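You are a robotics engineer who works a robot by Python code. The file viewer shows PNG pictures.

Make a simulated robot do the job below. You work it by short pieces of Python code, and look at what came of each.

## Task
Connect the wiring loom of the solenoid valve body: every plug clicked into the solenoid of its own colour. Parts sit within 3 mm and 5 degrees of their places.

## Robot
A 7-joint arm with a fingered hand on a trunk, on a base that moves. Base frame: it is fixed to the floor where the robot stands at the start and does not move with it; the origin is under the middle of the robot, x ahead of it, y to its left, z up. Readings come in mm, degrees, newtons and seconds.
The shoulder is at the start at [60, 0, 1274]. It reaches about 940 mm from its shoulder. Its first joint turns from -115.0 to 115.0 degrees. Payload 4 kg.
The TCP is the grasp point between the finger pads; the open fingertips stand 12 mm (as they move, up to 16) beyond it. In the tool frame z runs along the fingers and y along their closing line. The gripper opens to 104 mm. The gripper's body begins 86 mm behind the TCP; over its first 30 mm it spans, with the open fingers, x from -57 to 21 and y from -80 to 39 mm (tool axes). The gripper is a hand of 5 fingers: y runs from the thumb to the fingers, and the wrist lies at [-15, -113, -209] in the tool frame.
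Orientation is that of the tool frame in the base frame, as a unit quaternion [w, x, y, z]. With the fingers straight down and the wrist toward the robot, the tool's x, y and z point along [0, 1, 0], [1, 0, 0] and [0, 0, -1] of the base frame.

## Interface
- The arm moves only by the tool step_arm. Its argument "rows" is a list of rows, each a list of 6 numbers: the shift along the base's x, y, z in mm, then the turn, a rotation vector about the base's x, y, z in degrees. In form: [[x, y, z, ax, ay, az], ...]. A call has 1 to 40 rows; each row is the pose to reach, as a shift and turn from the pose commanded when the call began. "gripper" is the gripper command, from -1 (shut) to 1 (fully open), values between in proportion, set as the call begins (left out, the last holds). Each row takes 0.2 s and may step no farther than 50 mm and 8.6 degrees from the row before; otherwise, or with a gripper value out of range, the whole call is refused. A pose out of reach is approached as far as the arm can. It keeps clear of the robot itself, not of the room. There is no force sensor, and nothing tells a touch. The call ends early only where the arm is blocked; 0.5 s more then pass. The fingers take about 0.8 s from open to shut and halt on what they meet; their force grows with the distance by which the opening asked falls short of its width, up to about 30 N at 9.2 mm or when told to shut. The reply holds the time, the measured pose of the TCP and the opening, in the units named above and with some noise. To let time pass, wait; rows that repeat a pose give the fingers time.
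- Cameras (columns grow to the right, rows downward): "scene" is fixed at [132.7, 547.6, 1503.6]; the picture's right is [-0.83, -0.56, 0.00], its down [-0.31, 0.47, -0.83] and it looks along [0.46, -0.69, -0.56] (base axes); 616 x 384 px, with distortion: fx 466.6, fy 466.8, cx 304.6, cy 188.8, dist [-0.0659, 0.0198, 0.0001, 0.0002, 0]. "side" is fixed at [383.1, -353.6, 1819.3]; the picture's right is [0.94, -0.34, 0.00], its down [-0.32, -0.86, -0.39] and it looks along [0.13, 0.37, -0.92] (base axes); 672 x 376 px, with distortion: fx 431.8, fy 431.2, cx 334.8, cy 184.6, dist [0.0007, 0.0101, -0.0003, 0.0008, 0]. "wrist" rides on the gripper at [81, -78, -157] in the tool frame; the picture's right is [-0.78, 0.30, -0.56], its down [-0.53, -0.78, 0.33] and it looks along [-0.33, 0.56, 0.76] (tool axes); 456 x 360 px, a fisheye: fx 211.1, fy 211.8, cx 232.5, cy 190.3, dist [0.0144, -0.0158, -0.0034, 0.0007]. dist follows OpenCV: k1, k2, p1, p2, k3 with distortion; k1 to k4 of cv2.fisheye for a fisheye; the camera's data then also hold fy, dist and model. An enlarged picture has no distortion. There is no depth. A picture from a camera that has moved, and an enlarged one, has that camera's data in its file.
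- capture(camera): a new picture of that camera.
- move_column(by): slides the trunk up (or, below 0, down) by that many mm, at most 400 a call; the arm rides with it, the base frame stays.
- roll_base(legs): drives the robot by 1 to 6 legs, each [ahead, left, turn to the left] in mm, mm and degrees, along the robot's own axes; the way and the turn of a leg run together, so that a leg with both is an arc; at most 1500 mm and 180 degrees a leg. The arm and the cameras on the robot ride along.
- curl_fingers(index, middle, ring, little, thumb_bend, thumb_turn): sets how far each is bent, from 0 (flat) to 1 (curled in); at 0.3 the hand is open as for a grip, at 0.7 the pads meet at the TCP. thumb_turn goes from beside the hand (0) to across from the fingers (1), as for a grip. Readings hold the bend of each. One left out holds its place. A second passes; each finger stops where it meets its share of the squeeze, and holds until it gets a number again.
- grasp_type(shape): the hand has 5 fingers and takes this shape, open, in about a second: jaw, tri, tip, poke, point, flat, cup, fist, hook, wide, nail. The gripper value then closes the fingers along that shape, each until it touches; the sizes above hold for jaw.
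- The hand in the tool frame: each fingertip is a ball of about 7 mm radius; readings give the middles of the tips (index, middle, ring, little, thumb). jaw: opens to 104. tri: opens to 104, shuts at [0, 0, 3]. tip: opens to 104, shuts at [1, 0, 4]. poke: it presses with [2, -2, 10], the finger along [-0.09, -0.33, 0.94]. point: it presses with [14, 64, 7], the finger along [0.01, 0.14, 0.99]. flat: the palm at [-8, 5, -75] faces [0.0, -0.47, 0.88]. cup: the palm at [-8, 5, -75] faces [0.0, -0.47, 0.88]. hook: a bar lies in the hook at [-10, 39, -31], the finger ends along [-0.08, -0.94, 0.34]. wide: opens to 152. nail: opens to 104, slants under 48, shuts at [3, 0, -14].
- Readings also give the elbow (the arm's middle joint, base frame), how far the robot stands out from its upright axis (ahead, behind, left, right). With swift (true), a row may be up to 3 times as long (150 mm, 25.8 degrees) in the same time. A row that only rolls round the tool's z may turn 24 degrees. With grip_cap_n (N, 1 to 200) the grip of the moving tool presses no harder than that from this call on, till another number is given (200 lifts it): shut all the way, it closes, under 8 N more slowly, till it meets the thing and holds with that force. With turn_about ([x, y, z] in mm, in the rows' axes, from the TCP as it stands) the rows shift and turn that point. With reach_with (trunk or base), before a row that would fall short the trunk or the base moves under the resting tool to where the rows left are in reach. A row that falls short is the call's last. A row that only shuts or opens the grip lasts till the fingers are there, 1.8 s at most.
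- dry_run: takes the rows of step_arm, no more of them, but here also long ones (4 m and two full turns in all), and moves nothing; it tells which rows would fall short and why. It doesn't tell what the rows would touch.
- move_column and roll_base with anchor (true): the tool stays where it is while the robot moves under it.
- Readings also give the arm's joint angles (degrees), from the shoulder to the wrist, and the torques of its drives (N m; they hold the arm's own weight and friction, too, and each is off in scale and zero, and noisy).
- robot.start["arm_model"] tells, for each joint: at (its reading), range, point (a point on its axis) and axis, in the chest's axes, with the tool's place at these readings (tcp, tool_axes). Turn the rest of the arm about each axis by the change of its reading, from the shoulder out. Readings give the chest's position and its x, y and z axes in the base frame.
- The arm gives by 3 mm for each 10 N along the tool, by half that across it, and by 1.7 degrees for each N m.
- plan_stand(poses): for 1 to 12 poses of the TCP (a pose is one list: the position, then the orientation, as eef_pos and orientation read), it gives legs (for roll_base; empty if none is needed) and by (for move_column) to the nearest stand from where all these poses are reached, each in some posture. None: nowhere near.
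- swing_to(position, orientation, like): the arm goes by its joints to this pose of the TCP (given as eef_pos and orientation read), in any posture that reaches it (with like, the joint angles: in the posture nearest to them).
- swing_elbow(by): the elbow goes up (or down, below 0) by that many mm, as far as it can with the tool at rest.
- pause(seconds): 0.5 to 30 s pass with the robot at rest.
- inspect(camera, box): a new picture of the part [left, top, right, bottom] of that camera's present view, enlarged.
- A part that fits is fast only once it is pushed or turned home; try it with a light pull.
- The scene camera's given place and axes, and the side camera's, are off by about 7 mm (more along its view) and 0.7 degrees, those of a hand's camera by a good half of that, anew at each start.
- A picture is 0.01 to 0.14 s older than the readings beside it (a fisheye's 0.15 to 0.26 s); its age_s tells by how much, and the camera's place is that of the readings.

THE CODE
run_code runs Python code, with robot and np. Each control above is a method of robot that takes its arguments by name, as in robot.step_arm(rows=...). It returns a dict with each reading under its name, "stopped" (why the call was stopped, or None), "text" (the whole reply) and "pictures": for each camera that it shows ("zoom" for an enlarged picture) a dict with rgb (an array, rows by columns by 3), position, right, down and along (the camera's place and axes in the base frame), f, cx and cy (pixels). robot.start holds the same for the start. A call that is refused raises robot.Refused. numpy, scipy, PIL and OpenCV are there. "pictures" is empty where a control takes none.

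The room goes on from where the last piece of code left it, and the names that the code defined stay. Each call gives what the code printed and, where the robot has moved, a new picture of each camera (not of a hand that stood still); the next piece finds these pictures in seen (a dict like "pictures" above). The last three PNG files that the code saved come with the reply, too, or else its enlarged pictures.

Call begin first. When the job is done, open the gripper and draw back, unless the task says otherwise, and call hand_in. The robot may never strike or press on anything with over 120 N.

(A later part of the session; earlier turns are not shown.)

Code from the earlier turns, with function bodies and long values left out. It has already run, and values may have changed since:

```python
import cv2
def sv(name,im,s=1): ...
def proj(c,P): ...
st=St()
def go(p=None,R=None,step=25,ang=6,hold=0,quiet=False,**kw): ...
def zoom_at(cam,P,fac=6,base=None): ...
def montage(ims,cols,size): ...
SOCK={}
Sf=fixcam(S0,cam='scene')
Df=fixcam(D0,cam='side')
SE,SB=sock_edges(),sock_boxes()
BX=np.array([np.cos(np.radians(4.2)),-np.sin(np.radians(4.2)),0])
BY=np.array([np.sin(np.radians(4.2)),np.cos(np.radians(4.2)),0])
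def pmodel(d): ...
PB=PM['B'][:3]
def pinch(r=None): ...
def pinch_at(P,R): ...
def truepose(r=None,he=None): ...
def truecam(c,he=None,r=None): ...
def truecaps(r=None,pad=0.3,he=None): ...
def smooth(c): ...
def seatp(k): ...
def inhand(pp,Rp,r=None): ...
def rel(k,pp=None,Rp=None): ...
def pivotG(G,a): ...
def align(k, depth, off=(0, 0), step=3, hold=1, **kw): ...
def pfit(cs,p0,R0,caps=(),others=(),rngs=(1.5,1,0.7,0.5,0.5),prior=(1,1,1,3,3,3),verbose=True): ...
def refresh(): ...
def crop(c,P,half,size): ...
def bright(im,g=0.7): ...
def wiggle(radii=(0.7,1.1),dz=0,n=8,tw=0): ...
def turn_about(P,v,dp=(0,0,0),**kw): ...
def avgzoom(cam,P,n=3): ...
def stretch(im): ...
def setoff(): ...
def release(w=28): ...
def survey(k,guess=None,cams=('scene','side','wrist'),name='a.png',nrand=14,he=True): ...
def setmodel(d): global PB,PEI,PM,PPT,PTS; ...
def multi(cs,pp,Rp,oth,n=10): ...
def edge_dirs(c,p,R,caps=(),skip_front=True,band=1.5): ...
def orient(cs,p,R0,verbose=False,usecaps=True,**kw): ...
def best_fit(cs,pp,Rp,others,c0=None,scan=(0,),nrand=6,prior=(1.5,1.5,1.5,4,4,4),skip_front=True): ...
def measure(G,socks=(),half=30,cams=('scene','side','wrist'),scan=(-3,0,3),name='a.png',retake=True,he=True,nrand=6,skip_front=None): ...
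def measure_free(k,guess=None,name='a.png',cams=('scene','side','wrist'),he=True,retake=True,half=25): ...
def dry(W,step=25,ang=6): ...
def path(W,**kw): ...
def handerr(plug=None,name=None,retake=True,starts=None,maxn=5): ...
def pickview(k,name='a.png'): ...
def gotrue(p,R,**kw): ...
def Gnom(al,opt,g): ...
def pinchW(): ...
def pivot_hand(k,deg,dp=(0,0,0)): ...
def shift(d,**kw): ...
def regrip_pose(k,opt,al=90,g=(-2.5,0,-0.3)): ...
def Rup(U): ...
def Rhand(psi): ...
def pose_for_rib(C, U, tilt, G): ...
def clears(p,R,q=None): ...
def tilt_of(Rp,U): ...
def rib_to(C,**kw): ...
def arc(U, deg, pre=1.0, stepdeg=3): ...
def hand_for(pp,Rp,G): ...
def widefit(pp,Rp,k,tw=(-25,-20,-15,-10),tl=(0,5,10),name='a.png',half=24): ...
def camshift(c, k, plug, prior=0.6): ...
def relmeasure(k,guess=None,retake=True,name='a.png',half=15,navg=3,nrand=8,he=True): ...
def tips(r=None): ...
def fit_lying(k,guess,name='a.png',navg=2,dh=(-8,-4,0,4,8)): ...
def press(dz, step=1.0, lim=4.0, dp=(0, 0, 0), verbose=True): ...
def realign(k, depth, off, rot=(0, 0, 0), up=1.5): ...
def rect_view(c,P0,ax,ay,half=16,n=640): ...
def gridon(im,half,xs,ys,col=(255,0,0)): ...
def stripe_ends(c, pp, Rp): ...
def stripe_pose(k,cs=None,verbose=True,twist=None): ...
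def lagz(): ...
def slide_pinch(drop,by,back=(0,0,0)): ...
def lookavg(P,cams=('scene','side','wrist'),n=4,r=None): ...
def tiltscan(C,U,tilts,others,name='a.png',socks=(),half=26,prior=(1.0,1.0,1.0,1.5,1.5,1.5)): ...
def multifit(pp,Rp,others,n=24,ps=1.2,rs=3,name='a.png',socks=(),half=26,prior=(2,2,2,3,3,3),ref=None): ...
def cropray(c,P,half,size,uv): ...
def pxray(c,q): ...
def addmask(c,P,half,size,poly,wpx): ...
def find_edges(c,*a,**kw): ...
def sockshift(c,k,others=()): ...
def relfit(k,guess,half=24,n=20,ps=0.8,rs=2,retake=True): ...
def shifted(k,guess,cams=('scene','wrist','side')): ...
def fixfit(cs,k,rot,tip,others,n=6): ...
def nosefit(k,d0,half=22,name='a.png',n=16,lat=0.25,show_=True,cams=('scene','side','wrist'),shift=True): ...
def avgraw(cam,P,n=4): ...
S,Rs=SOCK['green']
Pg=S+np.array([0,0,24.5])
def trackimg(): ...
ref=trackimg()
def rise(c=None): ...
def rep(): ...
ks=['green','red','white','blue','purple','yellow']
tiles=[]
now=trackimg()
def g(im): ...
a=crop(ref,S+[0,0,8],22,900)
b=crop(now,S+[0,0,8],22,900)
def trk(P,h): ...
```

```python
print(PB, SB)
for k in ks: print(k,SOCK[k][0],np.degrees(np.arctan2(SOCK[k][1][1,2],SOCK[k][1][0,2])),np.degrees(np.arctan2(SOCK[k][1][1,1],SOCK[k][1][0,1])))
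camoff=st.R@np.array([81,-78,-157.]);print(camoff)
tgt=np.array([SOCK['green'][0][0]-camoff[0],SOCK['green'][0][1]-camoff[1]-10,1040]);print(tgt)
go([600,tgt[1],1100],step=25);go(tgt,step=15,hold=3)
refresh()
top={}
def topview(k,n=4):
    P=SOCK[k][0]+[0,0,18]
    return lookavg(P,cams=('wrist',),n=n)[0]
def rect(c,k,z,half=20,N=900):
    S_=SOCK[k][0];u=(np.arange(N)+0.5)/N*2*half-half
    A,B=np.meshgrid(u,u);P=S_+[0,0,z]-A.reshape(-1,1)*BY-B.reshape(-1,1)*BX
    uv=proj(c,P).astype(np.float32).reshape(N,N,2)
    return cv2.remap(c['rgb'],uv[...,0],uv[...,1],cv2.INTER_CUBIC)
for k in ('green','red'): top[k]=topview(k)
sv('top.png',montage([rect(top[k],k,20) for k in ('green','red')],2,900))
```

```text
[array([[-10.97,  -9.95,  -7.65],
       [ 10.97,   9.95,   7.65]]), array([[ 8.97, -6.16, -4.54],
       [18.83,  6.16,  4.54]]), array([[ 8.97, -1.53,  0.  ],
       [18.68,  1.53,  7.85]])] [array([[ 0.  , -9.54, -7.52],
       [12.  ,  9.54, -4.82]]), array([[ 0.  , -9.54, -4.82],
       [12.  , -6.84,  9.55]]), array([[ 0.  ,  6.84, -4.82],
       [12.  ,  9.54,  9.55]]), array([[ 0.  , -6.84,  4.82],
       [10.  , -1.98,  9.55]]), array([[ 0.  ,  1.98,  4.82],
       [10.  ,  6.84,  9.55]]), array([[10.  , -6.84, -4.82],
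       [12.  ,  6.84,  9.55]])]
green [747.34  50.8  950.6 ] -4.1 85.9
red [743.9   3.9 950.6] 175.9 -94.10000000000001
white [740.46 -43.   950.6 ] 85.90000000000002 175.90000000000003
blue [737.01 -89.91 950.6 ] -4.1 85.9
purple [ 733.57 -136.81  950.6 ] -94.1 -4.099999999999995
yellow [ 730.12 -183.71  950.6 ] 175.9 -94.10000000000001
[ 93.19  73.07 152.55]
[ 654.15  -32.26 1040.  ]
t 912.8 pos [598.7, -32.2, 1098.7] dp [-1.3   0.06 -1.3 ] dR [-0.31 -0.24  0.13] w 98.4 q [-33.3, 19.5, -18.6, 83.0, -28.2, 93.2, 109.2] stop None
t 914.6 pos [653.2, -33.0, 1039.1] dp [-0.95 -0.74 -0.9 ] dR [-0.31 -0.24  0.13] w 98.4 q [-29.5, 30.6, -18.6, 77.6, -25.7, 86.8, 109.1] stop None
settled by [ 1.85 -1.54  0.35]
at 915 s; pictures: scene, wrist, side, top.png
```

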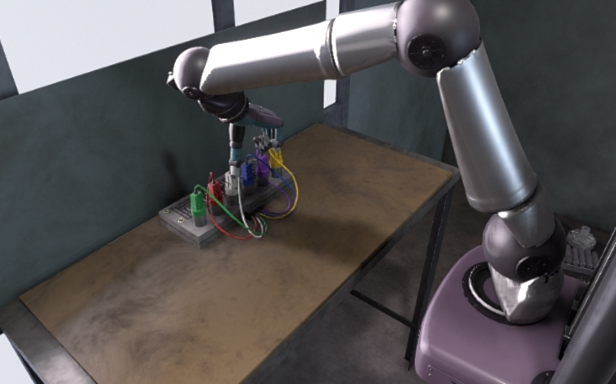

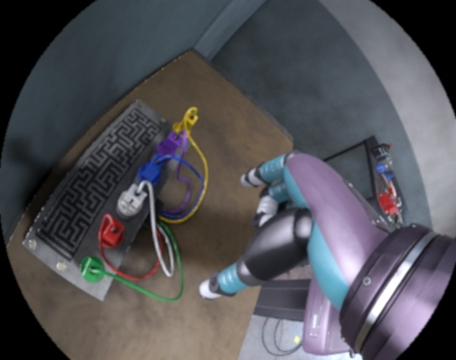

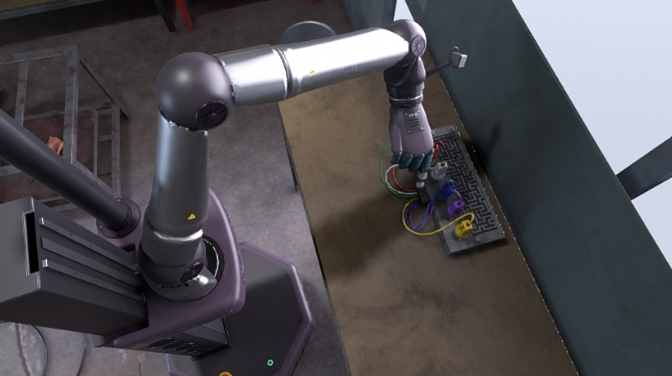

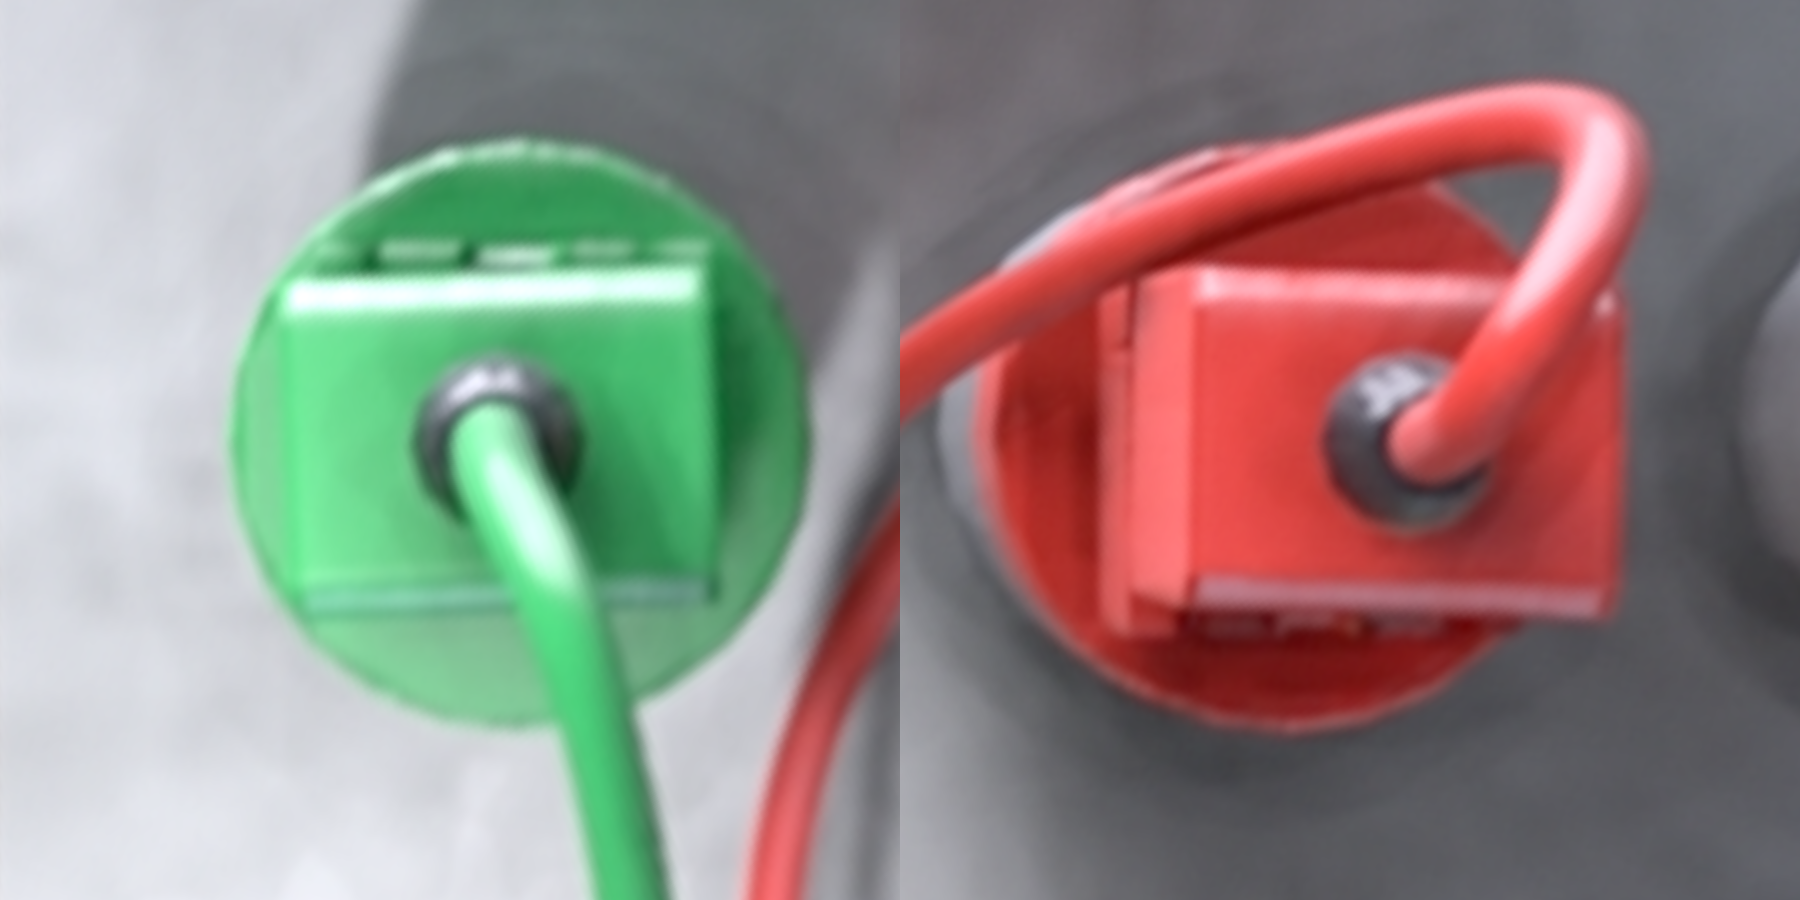

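```python
go(st.p+[0,0,25],step=15)
go(st.p-115*BY,step=20,hold=3);refresh()
for k in ('white','blue'): top[k]=topview(k)
go(st.p-90*BY,step=20,hold=3);refresh()
for k in ('purple','yellow'): top[k]=topview(k)
tiles=[]
for k in ks:
    im=rect(top[k],k,20,N=630).copy()
    if k=='white': im=np.clip(255*(im/255.)**2.2,0,255).astype(np.uint8)
    for t in range(63,630,63):
        im[t,::6]=(0,255,255);im[::6,t]=(0,255,255)
    tiles.append(im)
sv('top.png',montage(tiles,3,630))
```

```text
t 915.6 pos [655.1, -31.8, 1064.2] dp [ 0.95  0.46 -0.8 ] dR [-0.31 -0.24  0.13] w 98.4 q [-29.6, 29.5, -18.9, 75.1, -25.9, 89.9, 107.3] stop None
t 917.4 pos [645.9, -148.2, 1064.3] dp [ 0.17 -1.25 -0.7 ] dR [-0.31 -0.24  0.13] w 98.4 q [-20.6, 25.0, -22.8, 82.2, -28.1, 80.2, 97.8] stop None
settled by [0.99 0.23 0.31]
t 919.1 pos [639.8, -236.1, 1064.1] dp [ 0.66  0.61 -0.9 ] dR [-0.31 -0.24  0.13] w 98.4 q [-12.0, 24.7, -25.7, 83.1, -28.1, 73.1, 88.8] stop None
settled by [-0.35 -2.1  -0.29]
at 919 s; pictures: scene, wrist, side, top.png
```

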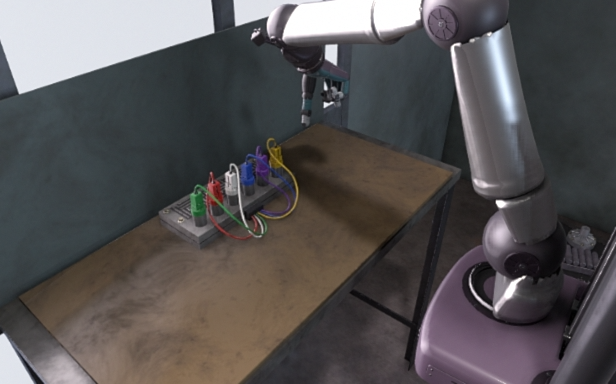

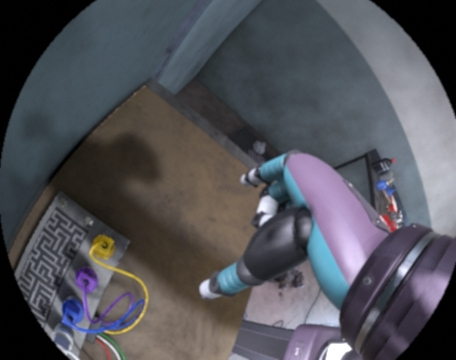

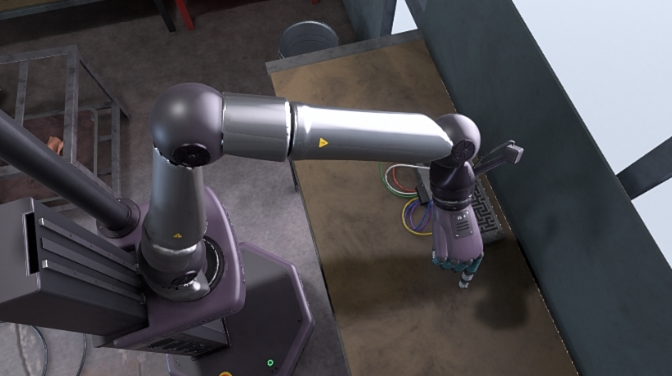

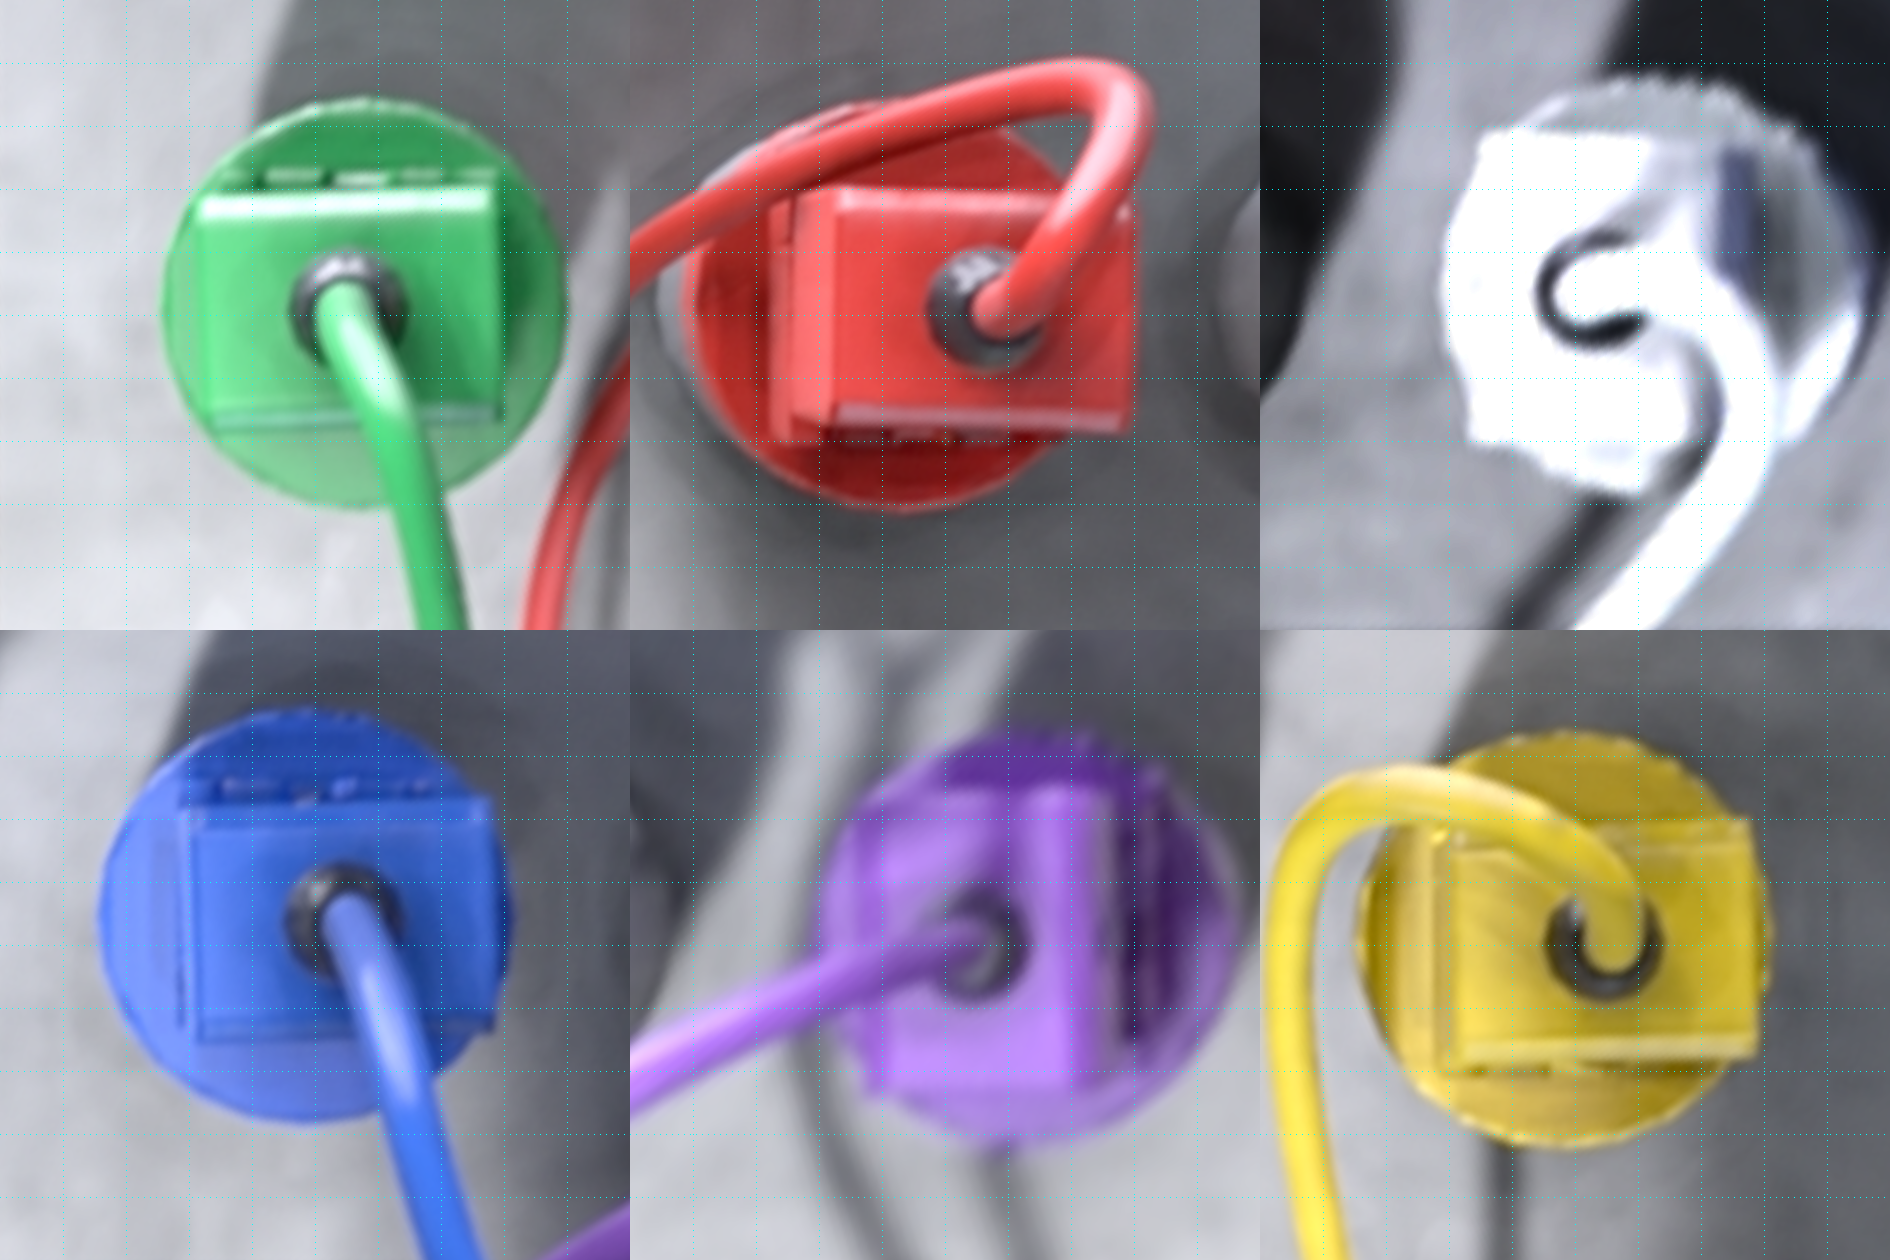

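```python
go(st.p+[-40,0,50],step=20)
go([520,-180,1170],step=25,hold=2)
st.last=robot.pause(seconds=3)
c=(SOCK['white'][0]+SOCK['blue'][0])/2+[-30,0,-25]
a=zoom_at('scene',c,2.6,Sf);b=zoom_at('side',c,2.4,Df)
def up(z): return cv2.resize(g(z['rgb']),None,fx=1.45,fy=1.45,interpolation=cv2.INTER_CUBIC)
A,B=up(a),up(b);h=min(A.shape[0],B.shape[0])
sv('last.png',np.hstack([A[:h],B[:h]]))
print(st.last['eef_pos'],st.last['grip_width'])
```

```text
t 920.5 pos [599.5, -237.7, 1113.4] dp [ 0.36 -0.99 -1.6 ] dR [-0.31 -0.24  0.13] w 98.4 q [-13.9, 16.2, -26.7, 85.6, -30.7, 78.1, 86.6] stop None
t 922.1 pos [520.7, -180.1, 1168.3] dp [ 0.7 -0.1 -1.7] dR [-0.43 -0.24  0.13] w 98.4 q [-22.8, 0.4, -22.6, 93.0, -37.0, 91.4, 93.1] stop None
[520.7, -180.0, 1168.6] 98.4
at 925 s; pictures: scene, wrist, side, last.png
```

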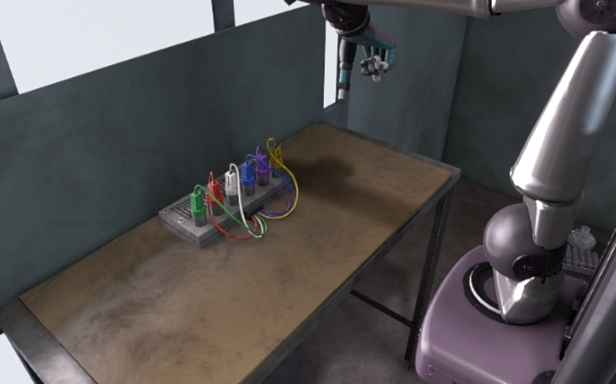

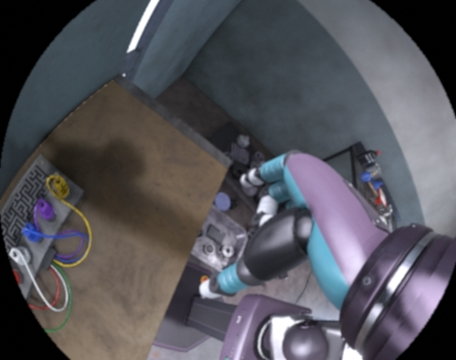

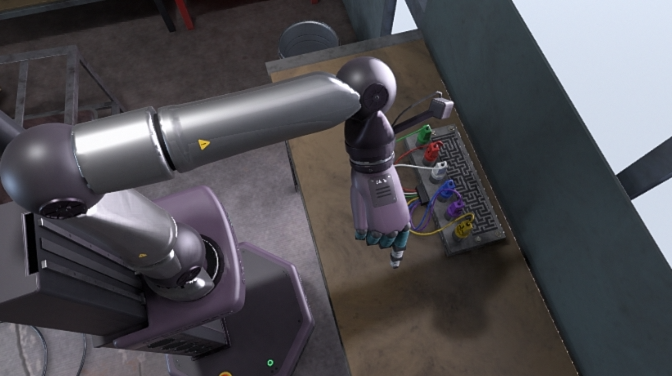

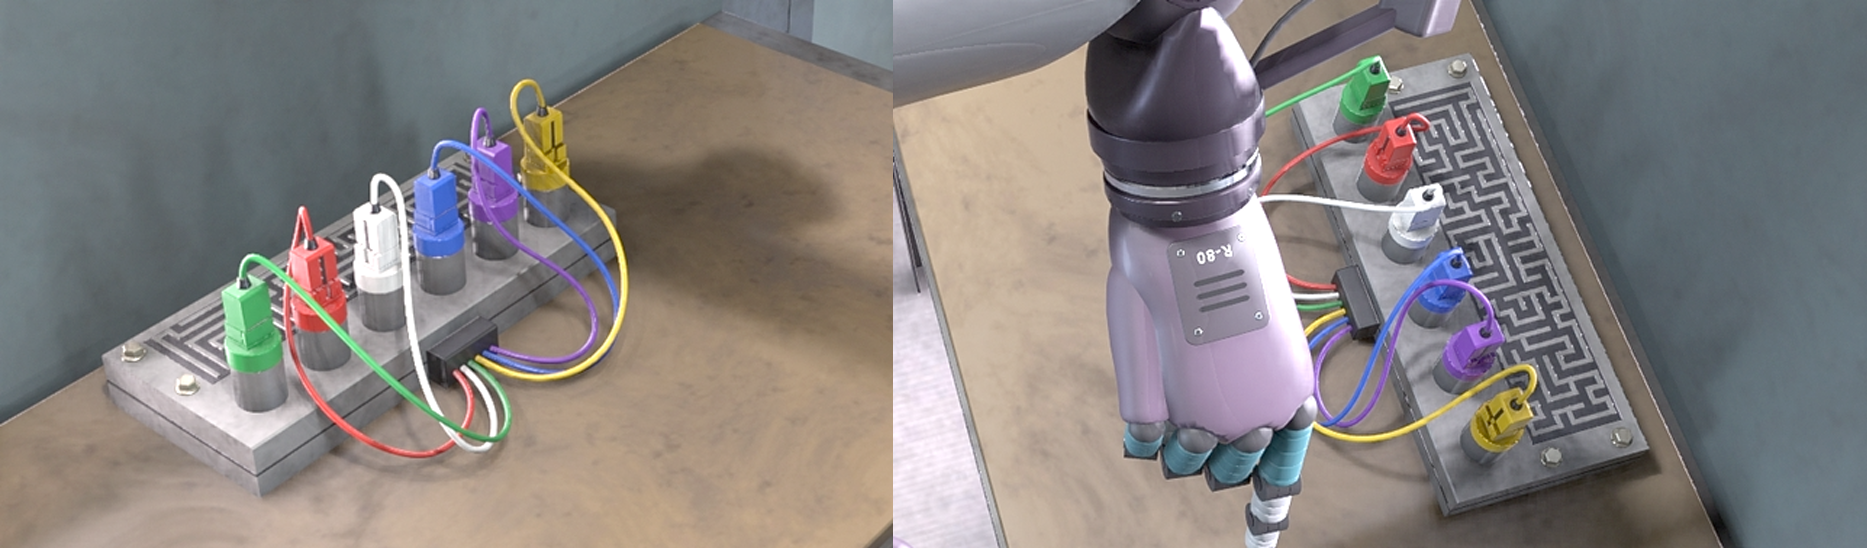

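Request:
hand_in()

```text
Handed in.
```

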